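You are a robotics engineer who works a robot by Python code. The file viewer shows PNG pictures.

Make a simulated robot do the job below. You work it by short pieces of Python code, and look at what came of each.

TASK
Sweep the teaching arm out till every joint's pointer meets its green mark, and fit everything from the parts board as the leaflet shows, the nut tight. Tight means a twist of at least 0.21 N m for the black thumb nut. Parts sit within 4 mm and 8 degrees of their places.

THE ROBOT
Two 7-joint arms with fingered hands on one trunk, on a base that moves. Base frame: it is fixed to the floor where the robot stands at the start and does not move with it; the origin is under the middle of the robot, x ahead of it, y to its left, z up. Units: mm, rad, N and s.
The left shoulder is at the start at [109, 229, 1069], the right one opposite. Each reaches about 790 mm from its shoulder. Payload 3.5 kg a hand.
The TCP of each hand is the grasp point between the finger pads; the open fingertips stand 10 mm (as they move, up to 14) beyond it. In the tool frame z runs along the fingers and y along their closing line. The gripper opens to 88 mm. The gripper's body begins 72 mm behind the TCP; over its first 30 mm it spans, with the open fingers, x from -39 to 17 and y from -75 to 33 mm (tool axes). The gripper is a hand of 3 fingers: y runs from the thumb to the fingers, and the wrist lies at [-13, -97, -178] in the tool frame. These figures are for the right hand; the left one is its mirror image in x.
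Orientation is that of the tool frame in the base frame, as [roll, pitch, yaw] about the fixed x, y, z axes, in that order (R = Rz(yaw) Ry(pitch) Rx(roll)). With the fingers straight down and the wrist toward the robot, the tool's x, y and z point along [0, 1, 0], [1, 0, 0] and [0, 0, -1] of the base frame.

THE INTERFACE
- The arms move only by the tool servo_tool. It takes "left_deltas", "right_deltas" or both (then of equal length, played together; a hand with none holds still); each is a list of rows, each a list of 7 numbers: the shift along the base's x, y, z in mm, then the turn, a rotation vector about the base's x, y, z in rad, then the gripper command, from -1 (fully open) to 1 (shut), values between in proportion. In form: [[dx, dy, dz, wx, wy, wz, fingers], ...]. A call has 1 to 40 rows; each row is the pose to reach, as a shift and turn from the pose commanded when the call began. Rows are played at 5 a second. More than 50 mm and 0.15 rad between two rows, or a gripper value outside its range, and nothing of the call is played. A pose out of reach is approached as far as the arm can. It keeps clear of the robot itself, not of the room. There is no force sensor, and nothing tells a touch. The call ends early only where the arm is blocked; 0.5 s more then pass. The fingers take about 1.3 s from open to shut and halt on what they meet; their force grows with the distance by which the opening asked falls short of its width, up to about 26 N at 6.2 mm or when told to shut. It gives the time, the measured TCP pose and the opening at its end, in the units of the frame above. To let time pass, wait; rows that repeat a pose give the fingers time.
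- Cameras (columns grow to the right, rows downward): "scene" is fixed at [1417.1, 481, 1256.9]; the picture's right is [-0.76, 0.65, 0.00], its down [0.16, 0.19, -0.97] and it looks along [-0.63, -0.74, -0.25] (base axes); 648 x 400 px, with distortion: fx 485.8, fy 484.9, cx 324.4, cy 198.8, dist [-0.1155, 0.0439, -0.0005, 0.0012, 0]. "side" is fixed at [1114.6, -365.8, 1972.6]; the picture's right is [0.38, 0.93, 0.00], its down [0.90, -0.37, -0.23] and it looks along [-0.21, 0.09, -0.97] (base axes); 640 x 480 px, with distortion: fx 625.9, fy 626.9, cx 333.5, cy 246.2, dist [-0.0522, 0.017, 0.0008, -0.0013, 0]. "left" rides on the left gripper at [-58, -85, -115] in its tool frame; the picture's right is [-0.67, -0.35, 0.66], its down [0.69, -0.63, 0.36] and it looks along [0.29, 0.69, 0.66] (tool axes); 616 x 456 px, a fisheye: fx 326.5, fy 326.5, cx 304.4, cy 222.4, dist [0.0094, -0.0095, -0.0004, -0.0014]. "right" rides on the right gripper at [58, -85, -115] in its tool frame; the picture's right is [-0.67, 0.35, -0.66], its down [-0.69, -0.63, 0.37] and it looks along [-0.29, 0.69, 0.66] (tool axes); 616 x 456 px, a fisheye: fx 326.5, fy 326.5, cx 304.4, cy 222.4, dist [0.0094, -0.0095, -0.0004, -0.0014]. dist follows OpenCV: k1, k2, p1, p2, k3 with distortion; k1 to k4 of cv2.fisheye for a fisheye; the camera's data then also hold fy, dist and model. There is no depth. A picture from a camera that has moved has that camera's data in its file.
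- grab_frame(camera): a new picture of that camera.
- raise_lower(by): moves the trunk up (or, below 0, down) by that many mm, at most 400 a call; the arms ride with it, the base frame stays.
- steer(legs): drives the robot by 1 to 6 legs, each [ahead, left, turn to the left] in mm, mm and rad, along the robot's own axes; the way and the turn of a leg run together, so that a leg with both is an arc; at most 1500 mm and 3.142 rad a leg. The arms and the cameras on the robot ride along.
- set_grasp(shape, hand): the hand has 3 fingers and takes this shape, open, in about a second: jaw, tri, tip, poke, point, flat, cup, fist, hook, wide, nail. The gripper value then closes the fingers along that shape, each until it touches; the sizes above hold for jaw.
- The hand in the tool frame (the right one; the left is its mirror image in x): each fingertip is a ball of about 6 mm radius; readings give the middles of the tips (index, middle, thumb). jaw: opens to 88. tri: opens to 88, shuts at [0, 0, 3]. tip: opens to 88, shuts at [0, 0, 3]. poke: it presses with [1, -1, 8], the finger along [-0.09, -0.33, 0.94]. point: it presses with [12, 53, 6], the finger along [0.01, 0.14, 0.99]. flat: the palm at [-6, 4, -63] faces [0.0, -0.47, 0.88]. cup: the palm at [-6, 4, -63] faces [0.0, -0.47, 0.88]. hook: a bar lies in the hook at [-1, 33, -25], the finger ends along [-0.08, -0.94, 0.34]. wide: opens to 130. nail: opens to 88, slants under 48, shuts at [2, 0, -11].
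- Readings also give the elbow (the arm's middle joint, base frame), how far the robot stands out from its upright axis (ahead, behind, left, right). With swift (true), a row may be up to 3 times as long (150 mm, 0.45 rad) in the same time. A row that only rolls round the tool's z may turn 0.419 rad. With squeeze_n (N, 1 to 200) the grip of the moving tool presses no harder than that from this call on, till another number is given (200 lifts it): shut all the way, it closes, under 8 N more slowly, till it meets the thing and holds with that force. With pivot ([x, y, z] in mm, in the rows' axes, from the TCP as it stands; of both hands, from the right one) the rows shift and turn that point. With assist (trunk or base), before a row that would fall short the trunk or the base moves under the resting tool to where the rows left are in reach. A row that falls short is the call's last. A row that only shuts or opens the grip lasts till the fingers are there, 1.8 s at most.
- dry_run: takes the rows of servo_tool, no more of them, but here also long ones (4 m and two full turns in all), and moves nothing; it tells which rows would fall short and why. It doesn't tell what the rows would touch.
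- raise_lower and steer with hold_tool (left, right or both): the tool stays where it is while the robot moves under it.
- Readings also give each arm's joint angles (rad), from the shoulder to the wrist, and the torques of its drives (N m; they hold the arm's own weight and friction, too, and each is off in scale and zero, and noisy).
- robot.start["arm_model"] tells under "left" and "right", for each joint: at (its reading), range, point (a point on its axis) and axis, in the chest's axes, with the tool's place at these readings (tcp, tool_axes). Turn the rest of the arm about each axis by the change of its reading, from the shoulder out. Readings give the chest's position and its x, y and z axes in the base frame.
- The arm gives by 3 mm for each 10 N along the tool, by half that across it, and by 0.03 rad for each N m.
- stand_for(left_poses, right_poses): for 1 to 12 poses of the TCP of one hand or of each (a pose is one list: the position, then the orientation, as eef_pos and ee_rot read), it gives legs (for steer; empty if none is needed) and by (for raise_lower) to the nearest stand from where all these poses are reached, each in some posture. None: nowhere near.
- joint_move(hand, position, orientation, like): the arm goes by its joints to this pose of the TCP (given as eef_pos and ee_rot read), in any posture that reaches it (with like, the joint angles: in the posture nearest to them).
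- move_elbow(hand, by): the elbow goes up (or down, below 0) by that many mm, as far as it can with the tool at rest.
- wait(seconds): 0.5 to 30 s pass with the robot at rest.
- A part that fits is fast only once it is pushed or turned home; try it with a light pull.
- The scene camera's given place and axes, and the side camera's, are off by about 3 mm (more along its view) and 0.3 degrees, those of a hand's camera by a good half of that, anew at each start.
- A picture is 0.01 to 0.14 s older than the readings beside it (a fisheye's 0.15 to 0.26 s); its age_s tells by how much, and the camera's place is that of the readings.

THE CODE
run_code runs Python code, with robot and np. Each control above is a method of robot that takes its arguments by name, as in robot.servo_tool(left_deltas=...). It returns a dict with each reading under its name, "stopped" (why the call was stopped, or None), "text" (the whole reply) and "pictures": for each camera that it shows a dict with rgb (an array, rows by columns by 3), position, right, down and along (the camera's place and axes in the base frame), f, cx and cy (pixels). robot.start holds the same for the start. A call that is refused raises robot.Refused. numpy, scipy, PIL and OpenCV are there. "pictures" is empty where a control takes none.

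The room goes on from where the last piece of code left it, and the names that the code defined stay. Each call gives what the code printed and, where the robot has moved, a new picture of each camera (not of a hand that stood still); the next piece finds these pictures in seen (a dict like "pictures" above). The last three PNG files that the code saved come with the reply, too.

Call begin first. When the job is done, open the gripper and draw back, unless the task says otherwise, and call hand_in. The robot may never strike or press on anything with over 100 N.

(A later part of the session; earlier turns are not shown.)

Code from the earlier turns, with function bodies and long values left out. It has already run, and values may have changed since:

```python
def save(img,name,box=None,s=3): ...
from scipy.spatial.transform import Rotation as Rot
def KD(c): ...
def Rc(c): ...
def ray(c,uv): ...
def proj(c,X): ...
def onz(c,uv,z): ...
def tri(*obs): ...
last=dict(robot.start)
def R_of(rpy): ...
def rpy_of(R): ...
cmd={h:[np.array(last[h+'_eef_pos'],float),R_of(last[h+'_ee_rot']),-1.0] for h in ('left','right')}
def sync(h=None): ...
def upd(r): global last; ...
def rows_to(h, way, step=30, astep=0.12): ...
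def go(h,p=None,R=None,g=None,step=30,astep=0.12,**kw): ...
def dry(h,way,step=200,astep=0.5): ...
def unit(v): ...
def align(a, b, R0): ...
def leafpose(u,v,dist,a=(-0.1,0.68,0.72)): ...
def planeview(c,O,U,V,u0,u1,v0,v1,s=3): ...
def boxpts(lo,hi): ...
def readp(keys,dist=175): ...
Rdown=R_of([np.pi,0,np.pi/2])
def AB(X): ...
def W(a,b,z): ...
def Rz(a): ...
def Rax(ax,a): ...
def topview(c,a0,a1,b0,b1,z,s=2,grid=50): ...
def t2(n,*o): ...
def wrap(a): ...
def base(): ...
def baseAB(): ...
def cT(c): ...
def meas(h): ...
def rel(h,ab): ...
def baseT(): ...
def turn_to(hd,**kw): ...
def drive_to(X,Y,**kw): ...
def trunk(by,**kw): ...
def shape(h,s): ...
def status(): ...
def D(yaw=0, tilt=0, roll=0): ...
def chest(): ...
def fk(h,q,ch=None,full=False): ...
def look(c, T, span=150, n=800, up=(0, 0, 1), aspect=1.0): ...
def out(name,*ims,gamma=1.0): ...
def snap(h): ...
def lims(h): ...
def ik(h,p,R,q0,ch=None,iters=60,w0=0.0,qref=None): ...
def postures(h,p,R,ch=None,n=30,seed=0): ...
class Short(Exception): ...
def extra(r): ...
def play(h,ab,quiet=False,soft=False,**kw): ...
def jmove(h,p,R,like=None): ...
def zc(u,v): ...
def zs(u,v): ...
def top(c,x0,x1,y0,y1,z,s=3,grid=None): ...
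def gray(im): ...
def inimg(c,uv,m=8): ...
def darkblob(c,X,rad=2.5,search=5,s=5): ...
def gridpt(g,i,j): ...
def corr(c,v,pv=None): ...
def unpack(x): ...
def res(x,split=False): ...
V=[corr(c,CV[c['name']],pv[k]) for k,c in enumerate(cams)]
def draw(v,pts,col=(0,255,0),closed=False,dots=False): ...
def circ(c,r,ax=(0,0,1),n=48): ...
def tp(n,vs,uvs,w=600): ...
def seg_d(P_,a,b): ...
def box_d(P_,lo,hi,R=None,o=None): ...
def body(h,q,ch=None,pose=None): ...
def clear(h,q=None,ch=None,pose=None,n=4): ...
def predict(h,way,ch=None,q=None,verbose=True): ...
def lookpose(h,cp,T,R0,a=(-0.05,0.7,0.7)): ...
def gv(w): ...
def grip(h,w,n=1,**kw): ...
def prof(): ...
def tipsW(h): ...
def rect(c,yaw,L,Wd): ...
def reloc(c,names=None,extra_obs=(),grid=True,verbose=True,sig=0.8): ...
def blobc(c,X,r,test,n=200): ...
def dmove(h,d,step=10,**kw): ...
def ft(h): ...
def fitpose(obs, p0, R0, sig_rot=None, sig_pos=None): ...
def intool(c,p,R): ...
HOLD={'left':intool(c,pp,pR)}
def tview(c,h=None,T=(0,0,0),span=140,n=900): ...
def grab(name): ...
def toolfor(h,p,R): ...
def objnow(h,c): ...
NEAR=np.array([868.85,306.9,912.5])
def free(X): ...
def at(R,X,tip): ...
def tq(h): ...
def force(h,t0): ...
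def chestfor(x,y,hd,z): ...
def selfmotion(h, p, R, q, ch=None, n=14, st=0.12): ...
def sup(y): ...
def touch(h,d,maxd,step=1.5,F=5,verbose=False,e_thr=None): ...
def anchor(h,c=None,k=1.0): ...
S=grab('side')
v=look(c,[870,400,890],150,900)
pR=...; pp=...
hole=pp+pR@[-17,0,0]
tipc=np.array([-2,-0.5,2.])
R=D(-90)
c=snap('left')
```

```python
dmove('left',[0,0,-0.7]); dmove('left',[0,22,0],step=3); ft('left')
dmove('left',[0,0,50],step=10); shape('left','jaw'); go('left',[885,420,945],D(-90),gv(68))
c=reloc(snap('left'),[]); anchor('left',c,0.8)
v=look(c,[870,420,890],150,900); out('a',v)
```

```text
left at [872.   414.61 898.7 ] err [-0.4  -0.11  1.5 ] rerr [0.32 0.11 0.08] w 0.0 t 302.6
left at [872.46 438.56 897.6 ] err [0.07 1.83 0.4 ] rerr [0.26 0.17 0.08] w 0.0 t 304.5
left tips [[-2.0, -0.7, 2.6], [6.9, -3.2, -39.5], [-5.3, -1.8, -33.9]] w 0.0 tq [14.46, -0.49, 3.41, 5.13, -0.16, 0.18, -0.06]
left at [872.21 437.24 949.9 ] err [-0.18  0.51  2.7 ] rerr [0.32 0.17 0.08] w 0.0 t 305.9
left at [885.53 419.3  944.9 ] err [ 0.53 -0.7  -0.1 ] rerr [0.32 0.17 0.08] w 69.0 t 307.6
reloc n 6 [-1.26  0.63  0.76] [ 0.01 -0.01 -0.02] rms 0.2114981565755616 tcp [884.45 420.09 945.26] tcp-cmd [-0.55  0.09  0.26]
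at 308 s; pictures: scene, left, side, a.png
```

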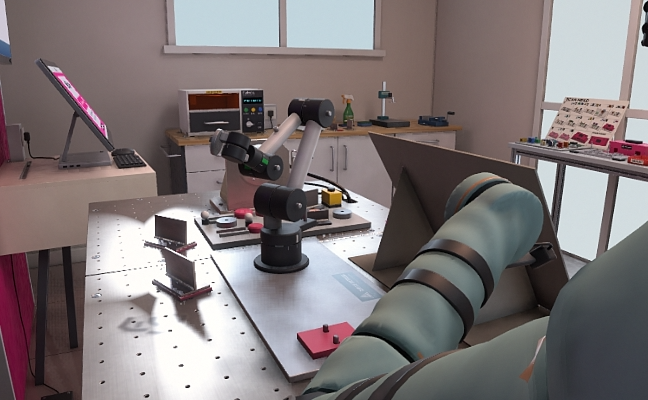

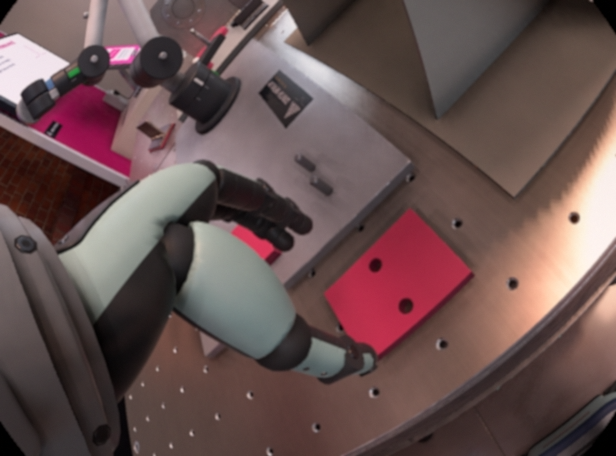

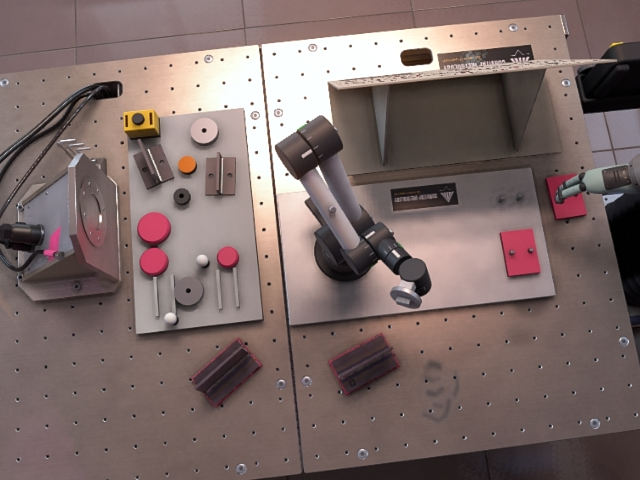

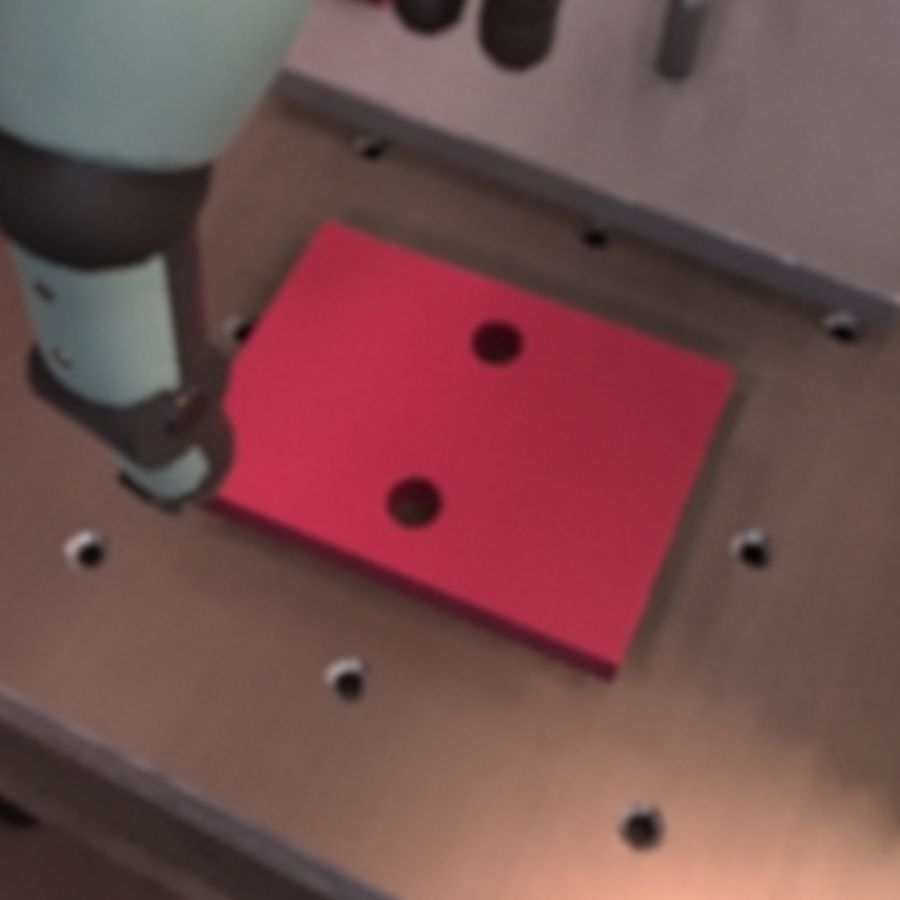

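```python
pp,pR=fitpose([(v,(28.8,39.8,0),(329,219)),(v,(28.8,-39.8,0),(737,373)),(v,(-28.8,-39.8,0),(620,664)),(v,(17,0,0),(497,342)),(v,(-17,0,0),(414,502))],np.array([870,420,890.5]),Rz(-np.pi/2),sig_rot=[0.3,0.3,10],sig_pos=[10,10,0.5])
yaw=np.degrees(rpy_of(pR))[2]; tg=pp+pR@[0,2,0]
go('left',[tg[0],tg[1],905],D(yaw),step=15); go('left',[tg[0],tg[1],894],step=6)
touch('left',[0,0,-1],6,step=1.0,F=3.5); dmove('left',[0,0,0.7])
grip('left',0,1,squeeze_n=14); dmove('left',[0,0,45],step=8); ft('left')
c=snap('left'); v=tview(c); out('a',v)
```

```text
fit p [871.23 414.35 890.48] rpy [  0.07   0.06 -87.8 ] res mm [0.2  0.25 0.27 0.28 0.15]
left at [872.  416.8 904.3] err [-1.23  2.37 -0.7 ] rerr [-0.04  0.06 -0.  ] w 67.8 t 309.1
left at [874.17 415.75 894.9 ] err [0.94 1.32 0.9 ] rerr [-0.04  0.06 -0.  ] w 67.8 t 309.8
touch [(3.0, -0.5, 0.9), (4.0, -0.6, 0.1), (5.0, 1.3, 0.5), (6.0, 4.9, 1.1)] at [873.1  415.13 890.  ]
left at [872.78 415.15 890.  ] err [-0.45  0.72  1.3 ] rerr [-0.21  0.05 -0.11] w 67.7 t 312.8
left at [872.66 415.22 890.  ] err [-0.57  0.79  1.3 ] rerr [-0.21  0.05 -0.11] w 54.4 t 313.9
left at [874.14 415.12 934.3 ] err [0.91 0.69 0.6 ] rerr [-0.15  0.11 -0.11] w 53.4 t 315.6
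left tips [[-4.1, 32.2, 3.2], [9.5, 32.9, 3.4], [0.0, -32.6, 2.4]] w 53.4 tq [16.54, -0.26, 3.4, 5.56, -0.17, 0.16, -0.02]
at 316 s; pictures: scene, left, side, a.png
```

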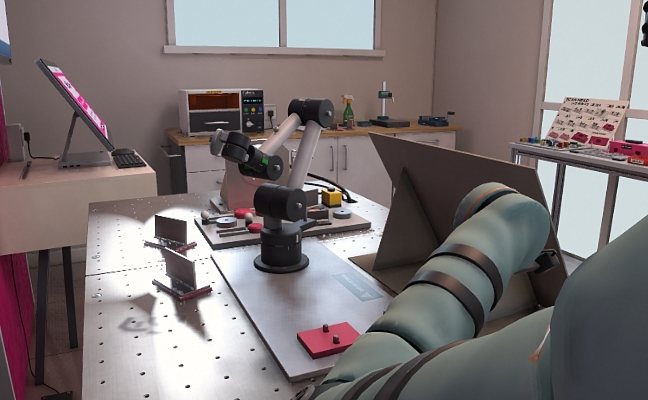

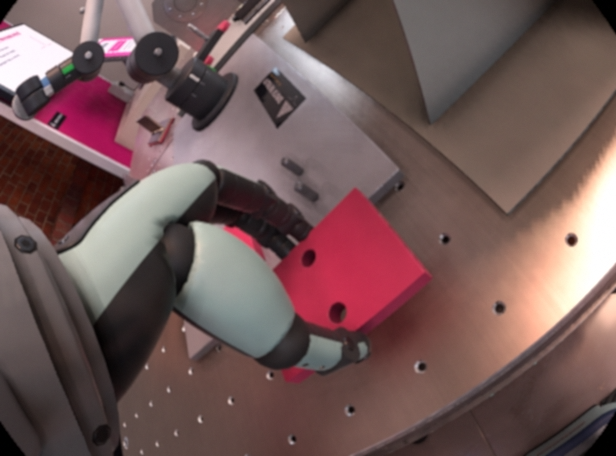

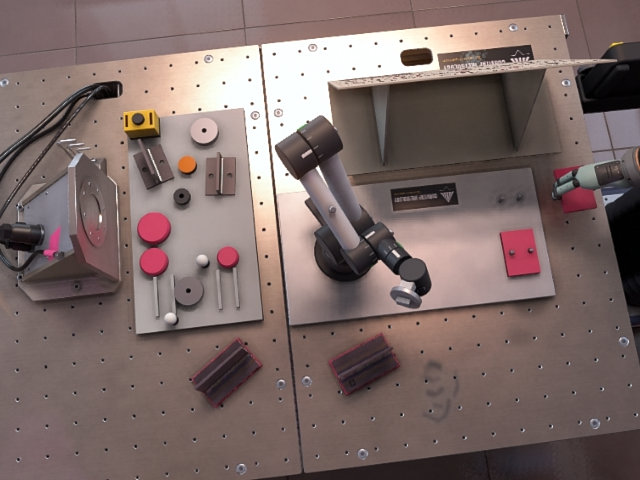

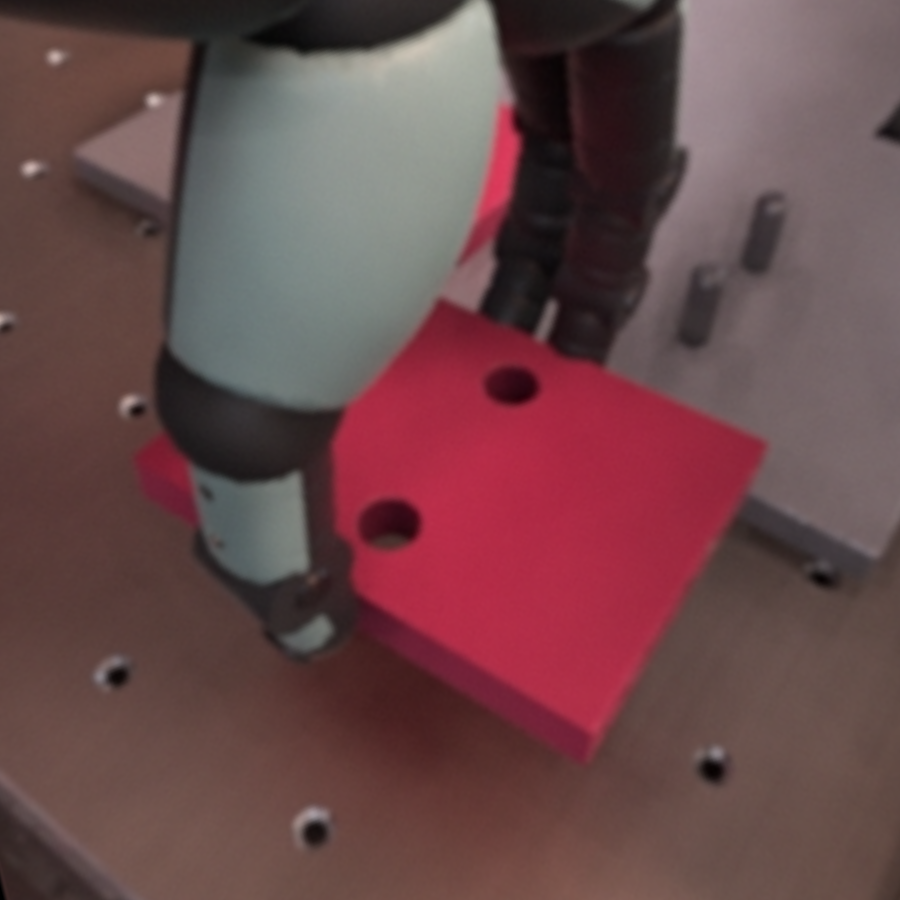

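```python
tp_,tR=c['tool']
pp,pR=fitpose([(v,(28.8,-39.8,0),(768,443)),(v,(-28.8,-39.8,0),(595,734)),(v,(-28.8,39.8,0),(134,461)),(v,(17,0,0),(511,385)),(v,(-17,0,0),(390,523)),(v,(-28.8,-39.8,-8),(588,765))],tp_,tR@Rdown.T)
HOLD['left']=intool(c,pp,pR); print(HOLD['left'])
def back(v,uv): return proj(v['src'],v['position']+ray(v,np.array(uv,float))*200)
c=reloc(c,[],[(np.array([868.85,290.0,912.5]),back(v,(769,202))),(np.array([868.85,323.8,912.5]),back(v,(706,272)))]); anchor('left',c,0.8)
p,R=toolfor('left',NEAR+[0,0,8+14],Rz(-np.pi/2)); go('left',p,R,step=20)
p,R=toolfor('left',NEAR+[0,0,8+2.5],Rz(-np.pi/2)); go('left',p,R,step=6)
c=reloc(snap('left'),[]); o,oR=objnow('left',c); print(o-NEAR,np.degrees(rpy_of(oR)),clear('left'))
```

```text
fit p [872.27 414.98 934.57] rpy [  0.55  -0.51 -87.2 ] res mm [0.19 0.18 0.22 0.15 0.41 0.54]
(array([-1.21, -0.45, -0.75]), array([[ 0.01,  1.  , -0.01],
       [ 1.  , -0.01, -0.01],
       [-0.01, -0.01, -1.  ]]))
reloc n 7 [-1.12  0.26  0.26] [-0.03 -0.   -0.02] rms 0.22976931276966583 tcp [872.38 414.84 934.08] tcp-cmd [-0.85  0.4   0.38]
left at [872.87 306.73 934.6 ] err [2.83 0.29 0.86] rerr [ 0.12 -0.28  0.13] w 53.4 t 317.8
left at [871.02 306.31 921.6 ] err [ 0.97 -0.13 -0.64] rerr [-0.   -0.57  0.31] w 53.4 t 318.6
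reloc n 1 [-0.94 -0.12 -0.02] [-0.    0.    0.01] rms 0.046116309721309534 tcp [870.63 306.64 921.83] tcp-cmd [ 0.59  0.2  -0.41]
[ 0.58  0.19 10.08] [  0.49   0.08 -89.75] [(70, 'cam', 'sup2'), (79, 'palm', 'table'), (88, 'cam', 'leaflet'), (97, 'palm', 'sup2')]
at 319 s; pictures: scene, left, side
```

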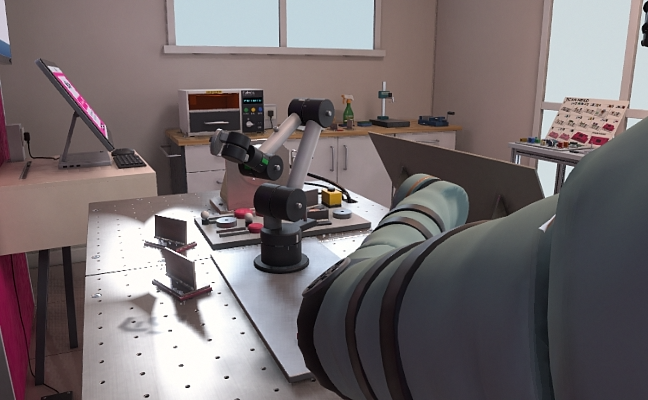

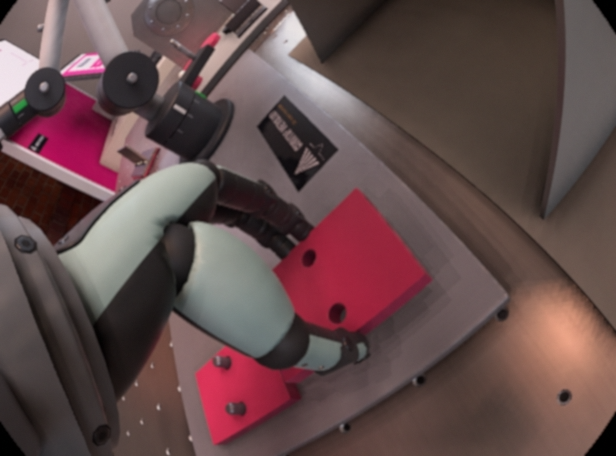

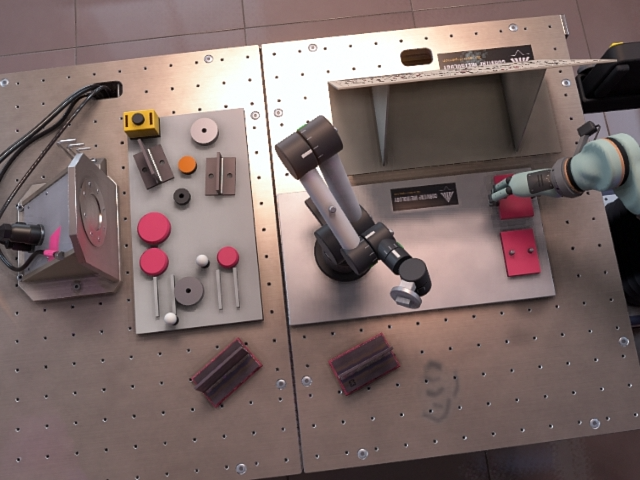

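```python
dmove('left',[-0.5,0,0],quiet=True)
touch('left',[0,0,-1],26,step=2,F=5,verbose=True)
c=snap('left'); o,oR=objnow('left',c); print(o-NEAR); out('a',tview(c))
```

```text
touch [(2, 0.9, -1.9), (4, 0.1, -0.6), (6, 1.1, -2.0), (8, 1.2, -0.3), (10, 1.3, -1.5), (12, 0.6, -1.3), (14, 0.5, -1.8), (16, 0.0, -1.1), (18, -0.6, -1.5), (20, 0.1, -1.2), (22, 6.7, 0.5), (24, 9.9, 1.3)] at [871.55 306.25 900.7 ]
[  1.66  -0.05 -10.81]
at 326 s; pictures: scene, left, side, a.png
```

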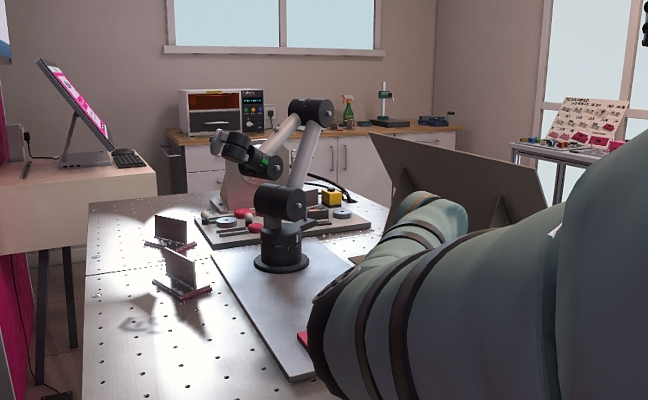

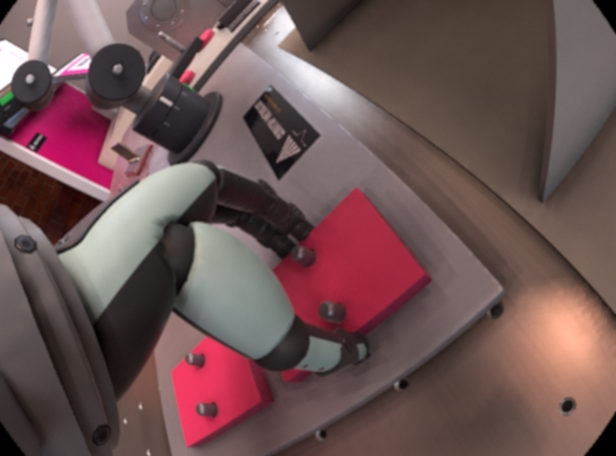

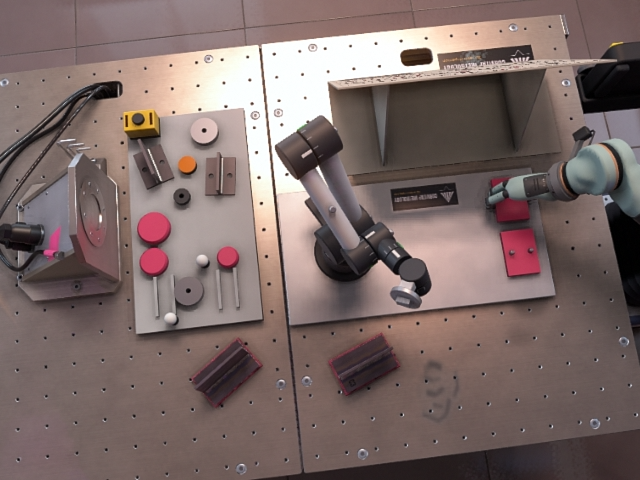

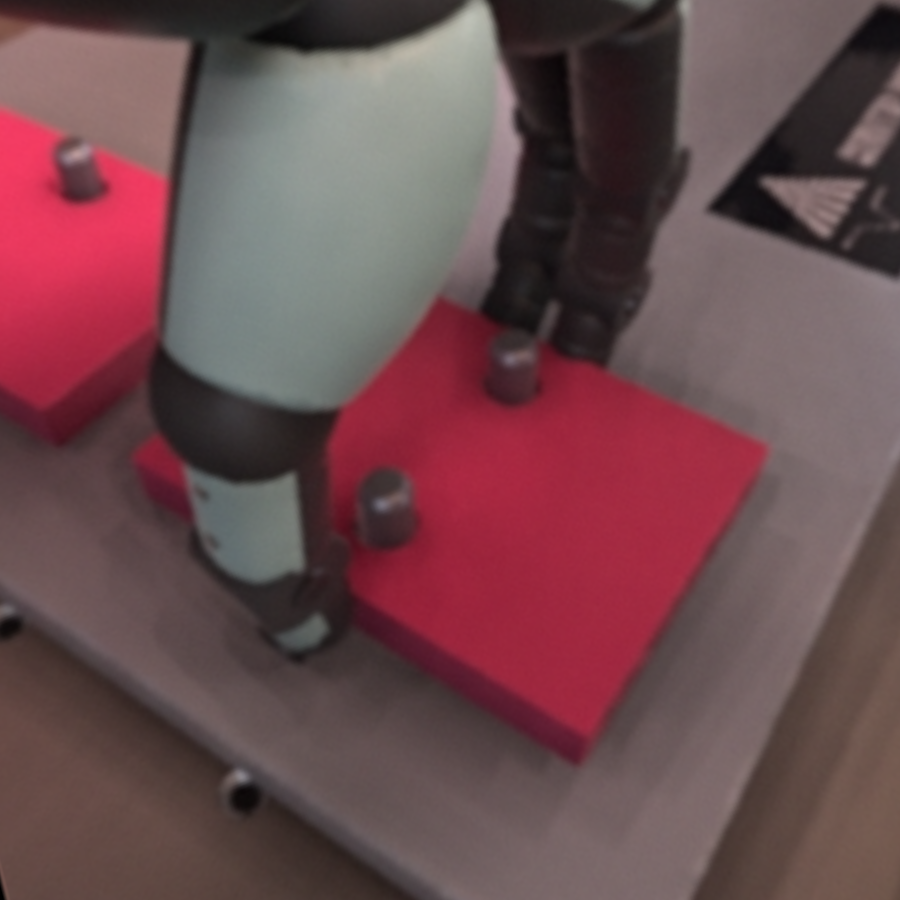

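```python
dmove('left',[0,0,2]); grip('left',70,2); dmove('left',[10,0,70],step=15); go('left',[1050,420,1150],D(-90),step=40)
shape('left','fist')
drive_to(885,775)
TV=[]
for cp,T in [([1020,330,1130],[940,0,1090]),([1190,200,1130],[950,10,1090]),([1100,200,1330],[950,10,1110]),([880,260,1230],[910,0,1100])]:
    yaw=np.degrees(np.arctan2(T[1]-cp[1],T[0]-cp[0]))
    p,R=lookpose('left',np.array(cp,float),T,D(yaw+15,20),a=(-0.05,0.72,0.68))
    print(p); predict('left',[(p,R)])
```

```text
left at [871.5  306.44 900.8 ] err [1.95 0.   0.56] rerr [-0.29 -0.39  0.14] w 52.1 t 326.8
left at [871.21 306.36 900.8 ] err [ 1.66 -0.08  0.56] rerr [-0.4  -0.33  0.08] w 71.1 t 328.5
left at [880.19 306.21 972.5 ] err [ 0.65 -0.23  2.26] rerr [-0.06 -0.39  0.13] w 69.6 t 329.9
left at [1051.45  420.47 1150.  ] err [ 1.45  0.47 -0.  ] rerr [ 0.21 -0.06 -0.21] w 69.6 t 331.9
base [886.79 778.99 -90.28]
[1049.77  185.74 1083.99]
pred left err 0.0 margin 0.49 q [ 0.6   0.57 -0.33  1.95  0.53 -1.2   0.97] elbow [1260.62  556.53 1028.74] [(101, 'palm', 'tarm'), (106, 'upper', 'table'), (113, 'fore', 'table'), (168, 'wrist', 'tarm')]
[1125.08   68.41 1082.22]
pred left err 0.0 margin 0.55 q [ 1.11  0.47  0.23  0.65  1.71 -1.39 -0.74] elbow [1209.58  454.56 1139.5 ] [(35, 'palm', 'tarm'), (100, 'wrist', 'tarm'), (133, 'upper', 'table'), (135, 'cam', 'tarm')]
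[1098.85  100.08 1212.4 ]
pred left err 0.0 margin 0.47 q [ 1.49  0.51 -0.08  0.7   1.41 -1.89  0.27] elbow [1177.75  426.72 1254.23] [(77, 'palm', 'tarm'), (141, 'wrist', 'tarm'), (178, 'cam', 'tarm'), (204, 'fore', 'tarm')]
[ 953.97  158.84 1139.95]
pred left err 0.0 margin 0.44 q [ 1.2   0.4  -0.63  1.56  0.93 -2.03  1.75] elbow [1161.8   440.79 1148.08] [(89, 'palm', 'tarm'), (134, 'cam', 'leaflet'), (150, 'wrist', 'tarm'), (187, 'palm', 'leaflet')]
at 336 s; pictures: scene, right, left, side
```

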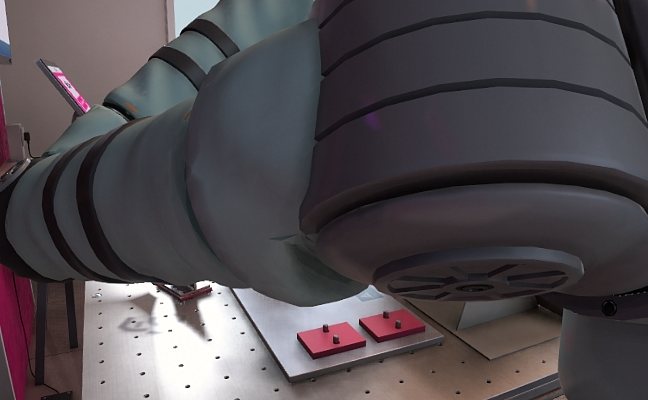

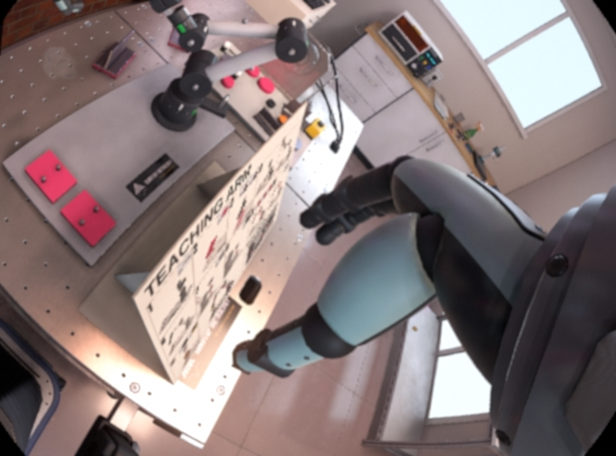

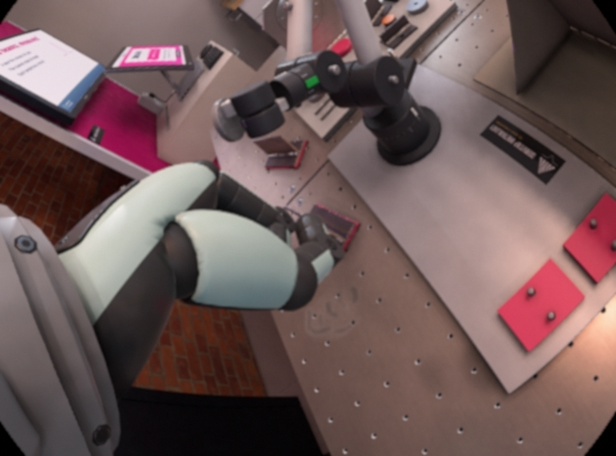

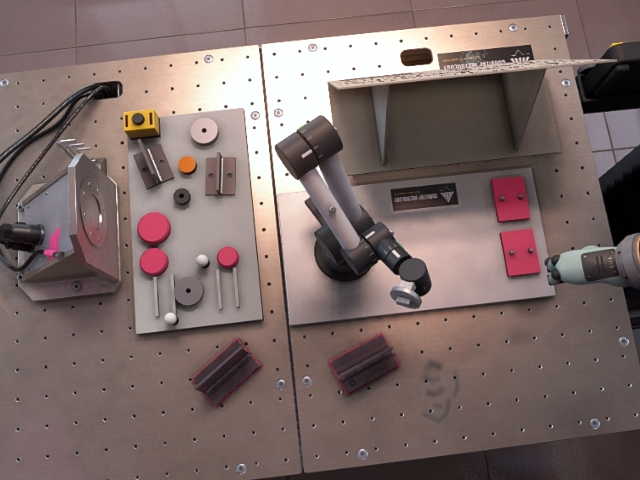

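```python
FING=True
def body(h,q,ch=None,pose=None):
    p,R,pts,axs=fk(h,q,ch,True); m=1 if h=='right' else -1
    if pose is not None: p,R=pose
    T=lambda v:p+R@(np.array(v,float)*[m,1,1])
    segs={'upper':(pts[1],pts[3],55),'fore':(pts[3],pts[5],48),'wrist':(pts[5],T([-13,-55,-122]),42),'palm':(T([-4,-45,-102]),T([-2,25,-68]),20),'cam':(T([58,-85,-115]),T([45,-90,-135]),24)}
    if FING:
        w=last[h+'_grip_width']/2+6; zz=-20 if last[h+'_shape']=='fist' else 2
        segs['fingers']=(T([-2,max(w+8,35),-28]),T([-2,w,zz]),14); segs['thumb']=(T([0,-max(w,25),-45]),T([0,-w,zz]),9)
    return {k:(np.linspace(a,b,14),r) for k,(a,b,r) in segs.items()}
for cp,T in [([880,280,1230],[910,0,1100]),([1020,340,1100],[940,0,1090]),([1220,240,1130],[950,10,1090]),([1120,220,1350],[950,10,1110])]:
    yaw=np.degrees(np.arctan2(T[1]-cp[1],T[0]-cp[0]))
    p,R=lookpose('left',np.array(cp,float),T,D(yaw+15,20),a=(-0.05,0.72,0.68))
    predict('left',[(p,R)]); go('left',p,R,step=40); TV.append(reloc(snap('left'),[]))
vs=[look(c,[930,0,1060],400,900) for c in TV]
out('a',*vs[:2],gamma=0.7); out('b',*vs[2:],gamma=0.7)
```

```text
pred left err 0.0 margin 0.45 q [ 1.18  0.42 -0.63  1.66  0.94 -2.1   1.8 ] elbow [1168.41  444.17 1141.22] [(61, 'fingers', 'tarm'), (100, 'palm', 'tarm'), (134, 'cam', 'leaflet'), (139, 'thumb', 'tarm')]
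left at [ 953.06  177.34 1142.3 ] err [-0.44  1.67 -0.95] rerr [-0.12 -0.09  0.01] w 80.6 t 336.9
reloc n 11 [-0.47 -0.21 -0.34] [ 0.04  0.   -0.1 ] rms 0.23630744146680638 tcp [ 952.57  177.17 1142.37] tcp-cmd [-0.94  1.5  -0.88]
pred left err 0.0 margin 0.53 q [ 0.74  0.92 -0.77  1.98  0.24 -1.03  1.55] elbow [1327.75  550.82 1106.09] [(46, 'fingers', 'tarm'), (88, 'palm', 'tarm'), (136, 'thumb', 'tarm'), (146, 'cam', 'leaflet')]
left at [1049.4  192.5 1065.2] err [-0.78  0.09 -1.3 ] rerr [ 0.21 -0.21 -0.13] w 80.6 t 339.6
reloc n 2 [-0.96 -0.35  0.17] [-0.02  0.02 -0.  ] rms 0.201595958199847 tcp [1048.53  192.44 1065.55] tcp-cmd [-1.64  0.02 -0.96]
pred left err 0.0 margin 0.64 q [ 1.52  1.06 -1.89  0.97  0.32  0.81  1.12] elbow [1305.75  487.96 1270.66] [(29, 'fingers', 'tarm'), (68, 'palm', 'tarm'), (128, 'thumb', 'tarm'), (143, 'wrist', 'tarm')]
left at [1160.78  107.66 1084.7 ] err [1.54 2.08 0.02] rerr [ 0.07  0.22 -0.  ] w 80.6 t 341.9
reloc n 9 [-1.23  0.03 -0.69] [0.07 0.01 0.  ] rms 0.2041770785933343 tcp [1160.    107.12 1083.43] tcp-cmd [ 0.75  1.54 -1.24]
pred left err 0.1 margin 0.0 q [ 2.18  0.75 -2.57  0.81 -0.26  1.09  2.18] elbow [1189.55  479.34 1414.04] [(22, 'fingers', 'tarm'), (64, 'palm', 'tarm'), (100, 'thumb', 'tarm'), (136, 'wrist', 'tarm')]
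left at [1118.27  121.86 1231.2 ] err [ 1.48  2.85 -2.16] rerr [-0.2   0.08  0.22] w 80.6 t 344.5
reloc n 26 [-0.45  0.17  0.09] [ 0.08 -0.02 -0.01] rms 0.20536240415803786 tcp [1117.56  122.32 1231.1 ] tcp-cmd [ 0.76  3.31 -2.26]
at 345 s; pictures: scene, left, side, a.png, b.png
```

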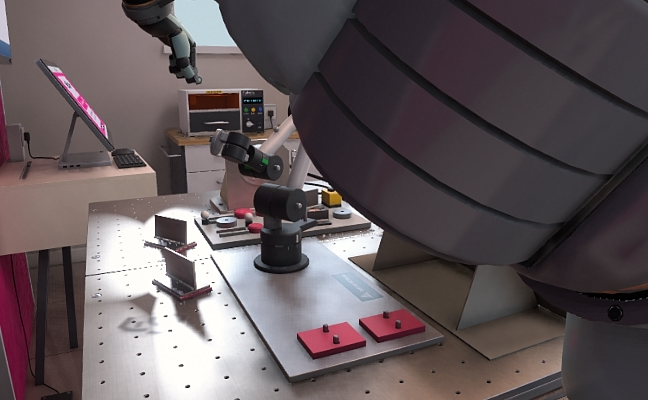

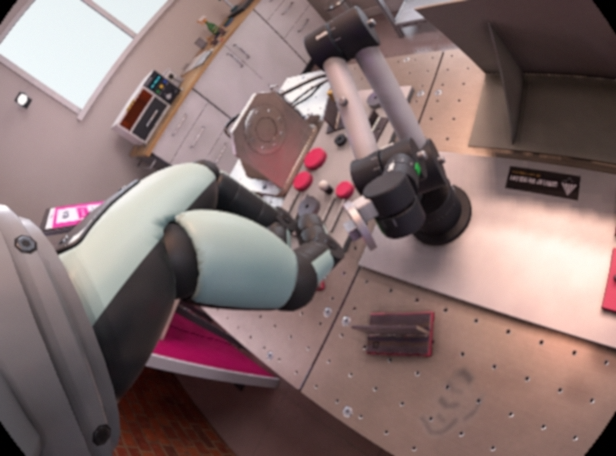

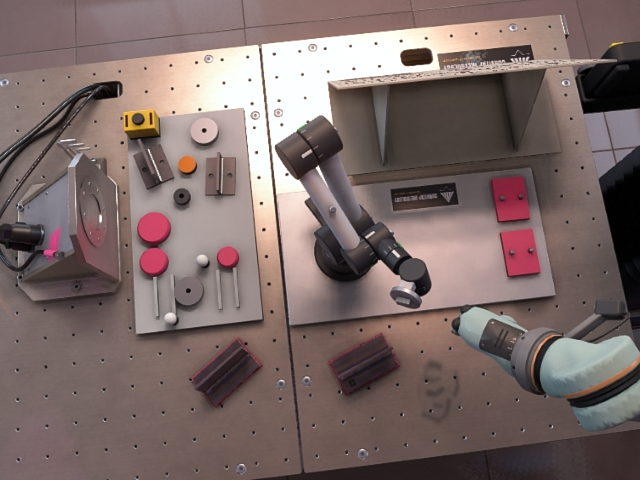

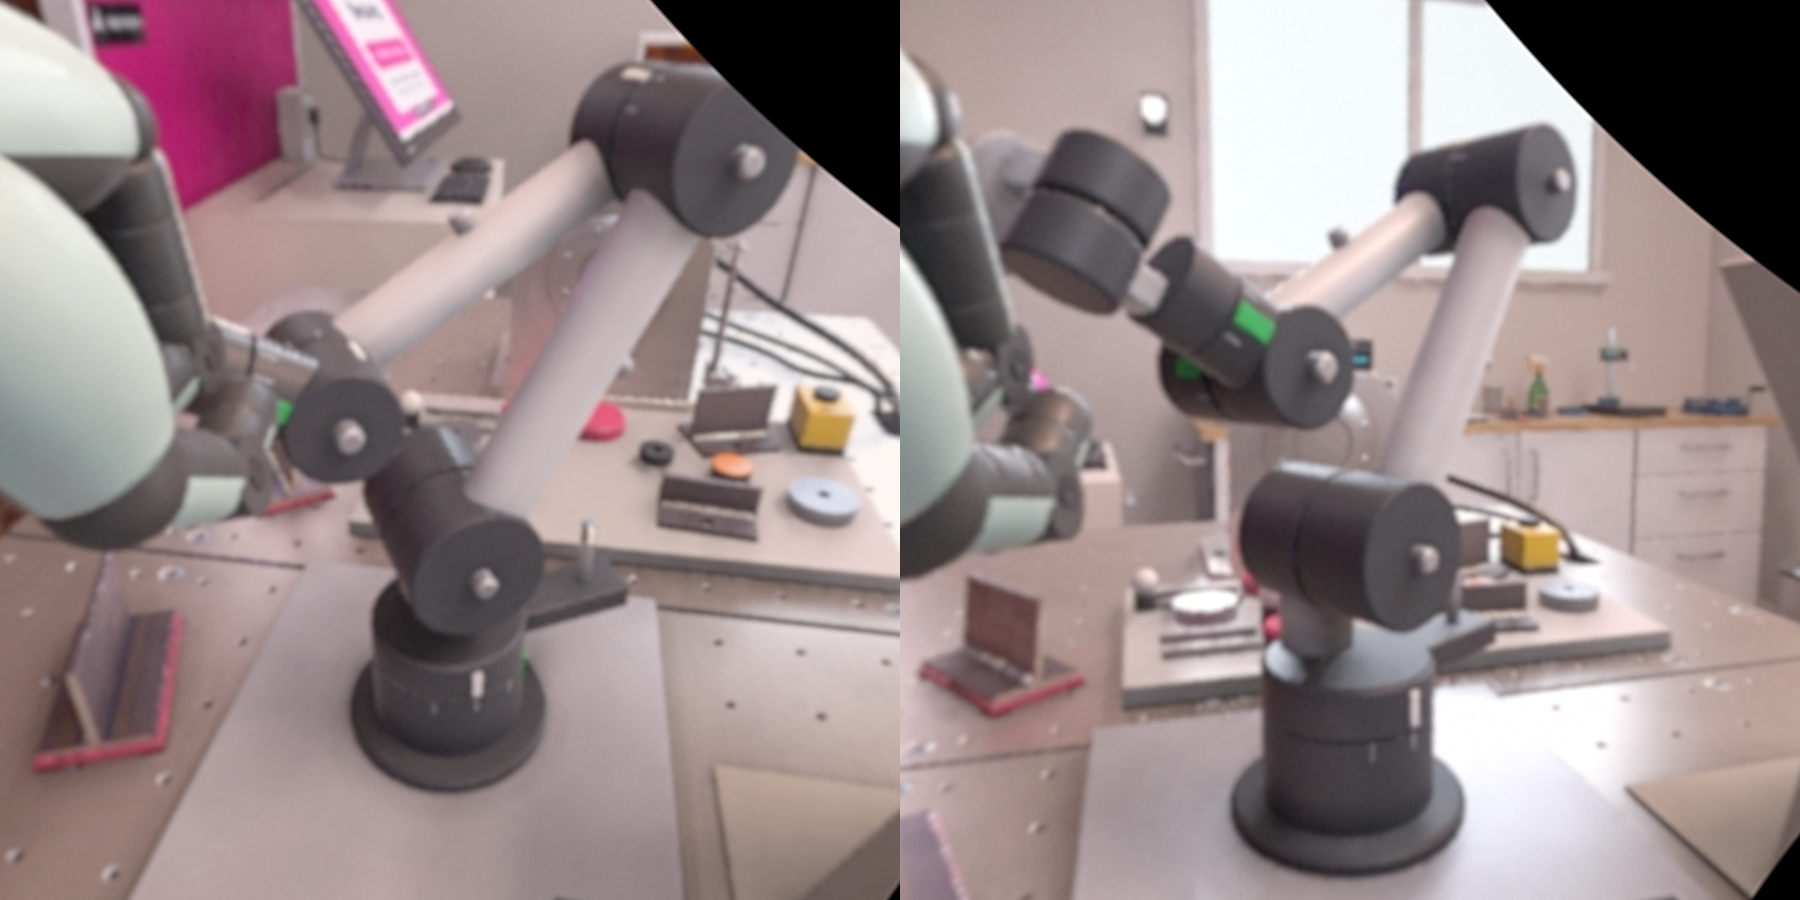

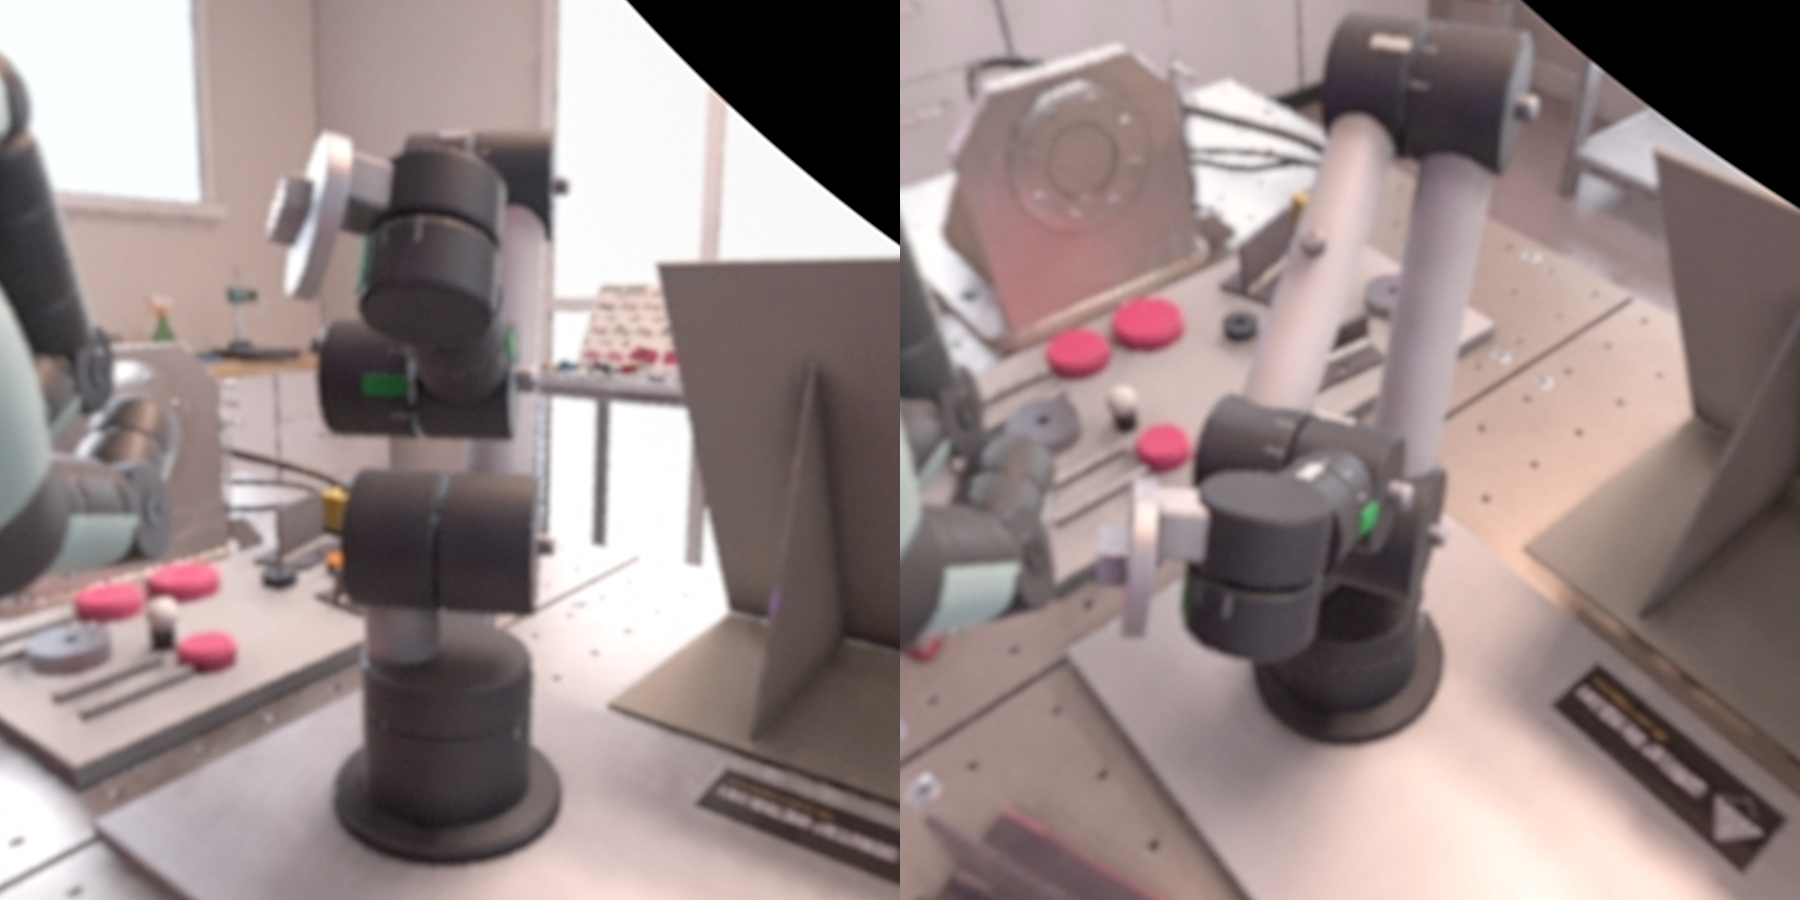

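```python
TVv=vs
status()
def relp(f,l,z): x,y,h=baseT(); return np.array([x,y,z])+Rz(np.radians(h))@[f,l,0]
go('left',[1140,260,1300],step=40)
predict('left',[(relp(440,215,1380),D(-90,5))])
go('left',relp(440,215,1380),D(-90,5),step=40)
status()
```

```text
left [1118.27  121.86 1231.2 ] w 80.6 fist elbow [1212.13  487.53 1415.9 ] q [2.164, 0.852, -2.377, 0.89, -0.494, 1.049, 2.299]
right [ 701.26  419.76 1300.9 ] w 72.3 jaw elbow [ 424.06  604.21 1409.5 ] q [2.112, 1.473, -1.196, 2.257, 2.353, -1.902, 1.897]
base [886.74 779.18 -90.28] chest [ 885.53  783.41 1231.9 ] [-309.0, 145.0]
left at [1141.84  261.13 1299.4 ] err [ 1.84  1.13 -0.6 ] rerr [-0.17  0.12  0.22] w 80.6 t 346.4
pred left err 231.3 margin 0.0 q [ 2.97  1.1  -2.57  1.83 -1.15  1.    3.  ] elbow [1250.12  663.78 1529.96] [(222, 'fingers', 'tarm'), (266, 'palm', 'tarm'), (296, 'thumb', 'tarm'), (336, 'wrist', 'tarm')]
left at [1099.77  339.51 1378.8 ] err [ 0.17  1.36 -1.2 ] rerr [-0.13  0.11  0.08] w 80.6 t 349.1
left [1099.77  339.51 1378.8 ] w 80.6 fist elbow [1311.    511.31 1348.2 ] q [1.665, 1.15, -0.52, 1.848, -2.82, 2.599, 3.032]
right [ 700.58  420.71 1300.3 ] w 72.3 jaw elbow [ 421.28  608.51 1411.  ] q [2.096, 1.471, -1.197, 2.262, 2.335, -1.892, 1.894]
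base [886.71 779.28 -90.28] chest [ 884.12  785.82 1236.9 ] [-309.0, 145.0]
at 349 s; pictures: scene, left, side
```

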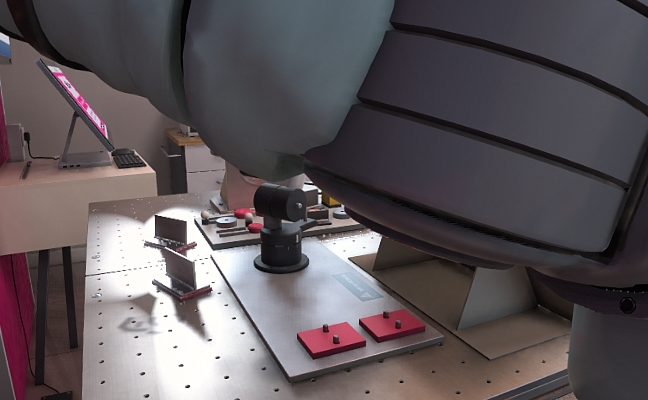

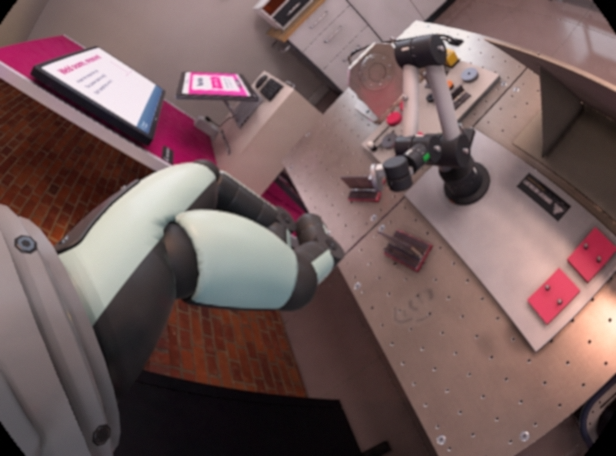

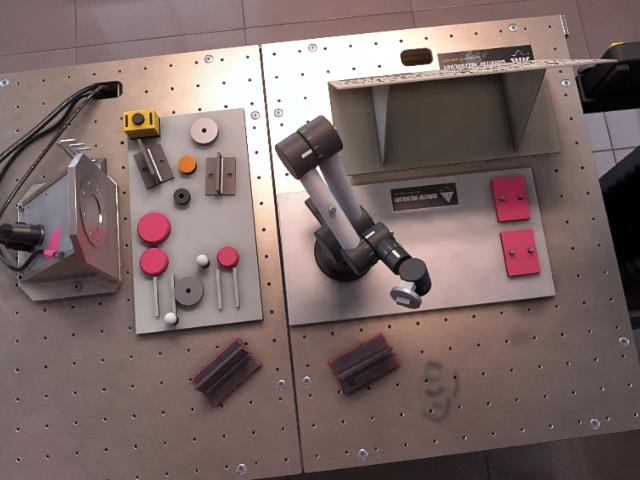

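```python
QH=[2.1,1.4,-1.16,1.86,2.29,-1.97,1.61]
def home(h,j=False):
    z=chest()[0][2]+145; p=relp(440,215 if h=='left' else -215,z); R=D(baseT()[2],5)
    if j: jmove(h,p,R,QH)
    else: go(h,p,R,step=40)
def to_open():
    drive_to(865,1100); drive_to(400,1120); drive_to(130,1000); turn_to(0)
def to_front(y):
    drive_to(130,y); drive_to(222,y)
def to_end(y=790):
    drive_to(130,baseT()[1]); drive_to(130,1000); turn_to(-90); drive_to(500,1130); drive_to(865,1100); drive_to(883,y)
home('right')
to_open(); home('left',True); status()
to_front(-470)
trunk(-130); shape('left','jaw'); status()
vs=[look(V[k],[733,-335,915],140,600) for k in (9,12,13,14,5,6)]
out('a',*vs[:3],gamma=0.8); out('b',*vs[3:],gamma=0.8)
```

```text
right at [ 668.32  341.55 1384.5 ] err [-1.26  1.23  2.6 ] rerr [ 0.04 -0.06  0.13] w 72.3 t 350.3
base [ 862.89 1089.72  -90.11]
base [ 403.84 1123.72  -90.33]
base [ 123.4  1005.1   -90.28]
base [ 123.36 1005.61   -1.47]
[]
[-0.17  0.56 -0.7 ] [2.107, 1.396, -1.196, 1.852, 2.274, -1.946, 1.593]
left [ 568.56 1209.82 1381.3 ] w 80.6 fist elbow [ 327.63 1441.81 1420.3 ] q [2.107, 1.396, -1.196, 1.852, 2.274, -1.946, 1.593]
right [ 552.66  774.84 1383.6 ] w 72.3 jaw elbow [ 302.26  553.62 1422.1 ] q [2.094, 1.384, -1.164, 1.859, 2.278, -1.963, 1.614]
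base [ 123.39 1005.51   -1.58] chest [ 116.13 1002.51 1238.3 ] [-312.0, 142.0]
base [ 138.94 -438.72   -1.24]
base [ 215.08 -469.87   -1.47]
chest [ 246.05 -469.47 1102.5 ] [-184.0, 271.0]
left [ 657.71 -259.21 1251.3 ] w 80.4 jaw elbow [ 438.95  -17.79 1285.9 ] q [2.342, 1.485, -1.194, 1.943, 2.414, -2.066, 1.714]
right [ 644.92 -693.41 1253.1 ] w 72.3 jaw elbow [ 419.37 -929.6  1287.  ] q [2.347, 1.477, -1.19, 1.951, 2.409, -2.061, 1.719]
base [ 214.51 -469.71   -1.47] chest [ 246.37 -469.48 1102.5 ] [-184.0, 271.0]
at 380 s; pictures: scene, right, left, side, a.png, b.png
```

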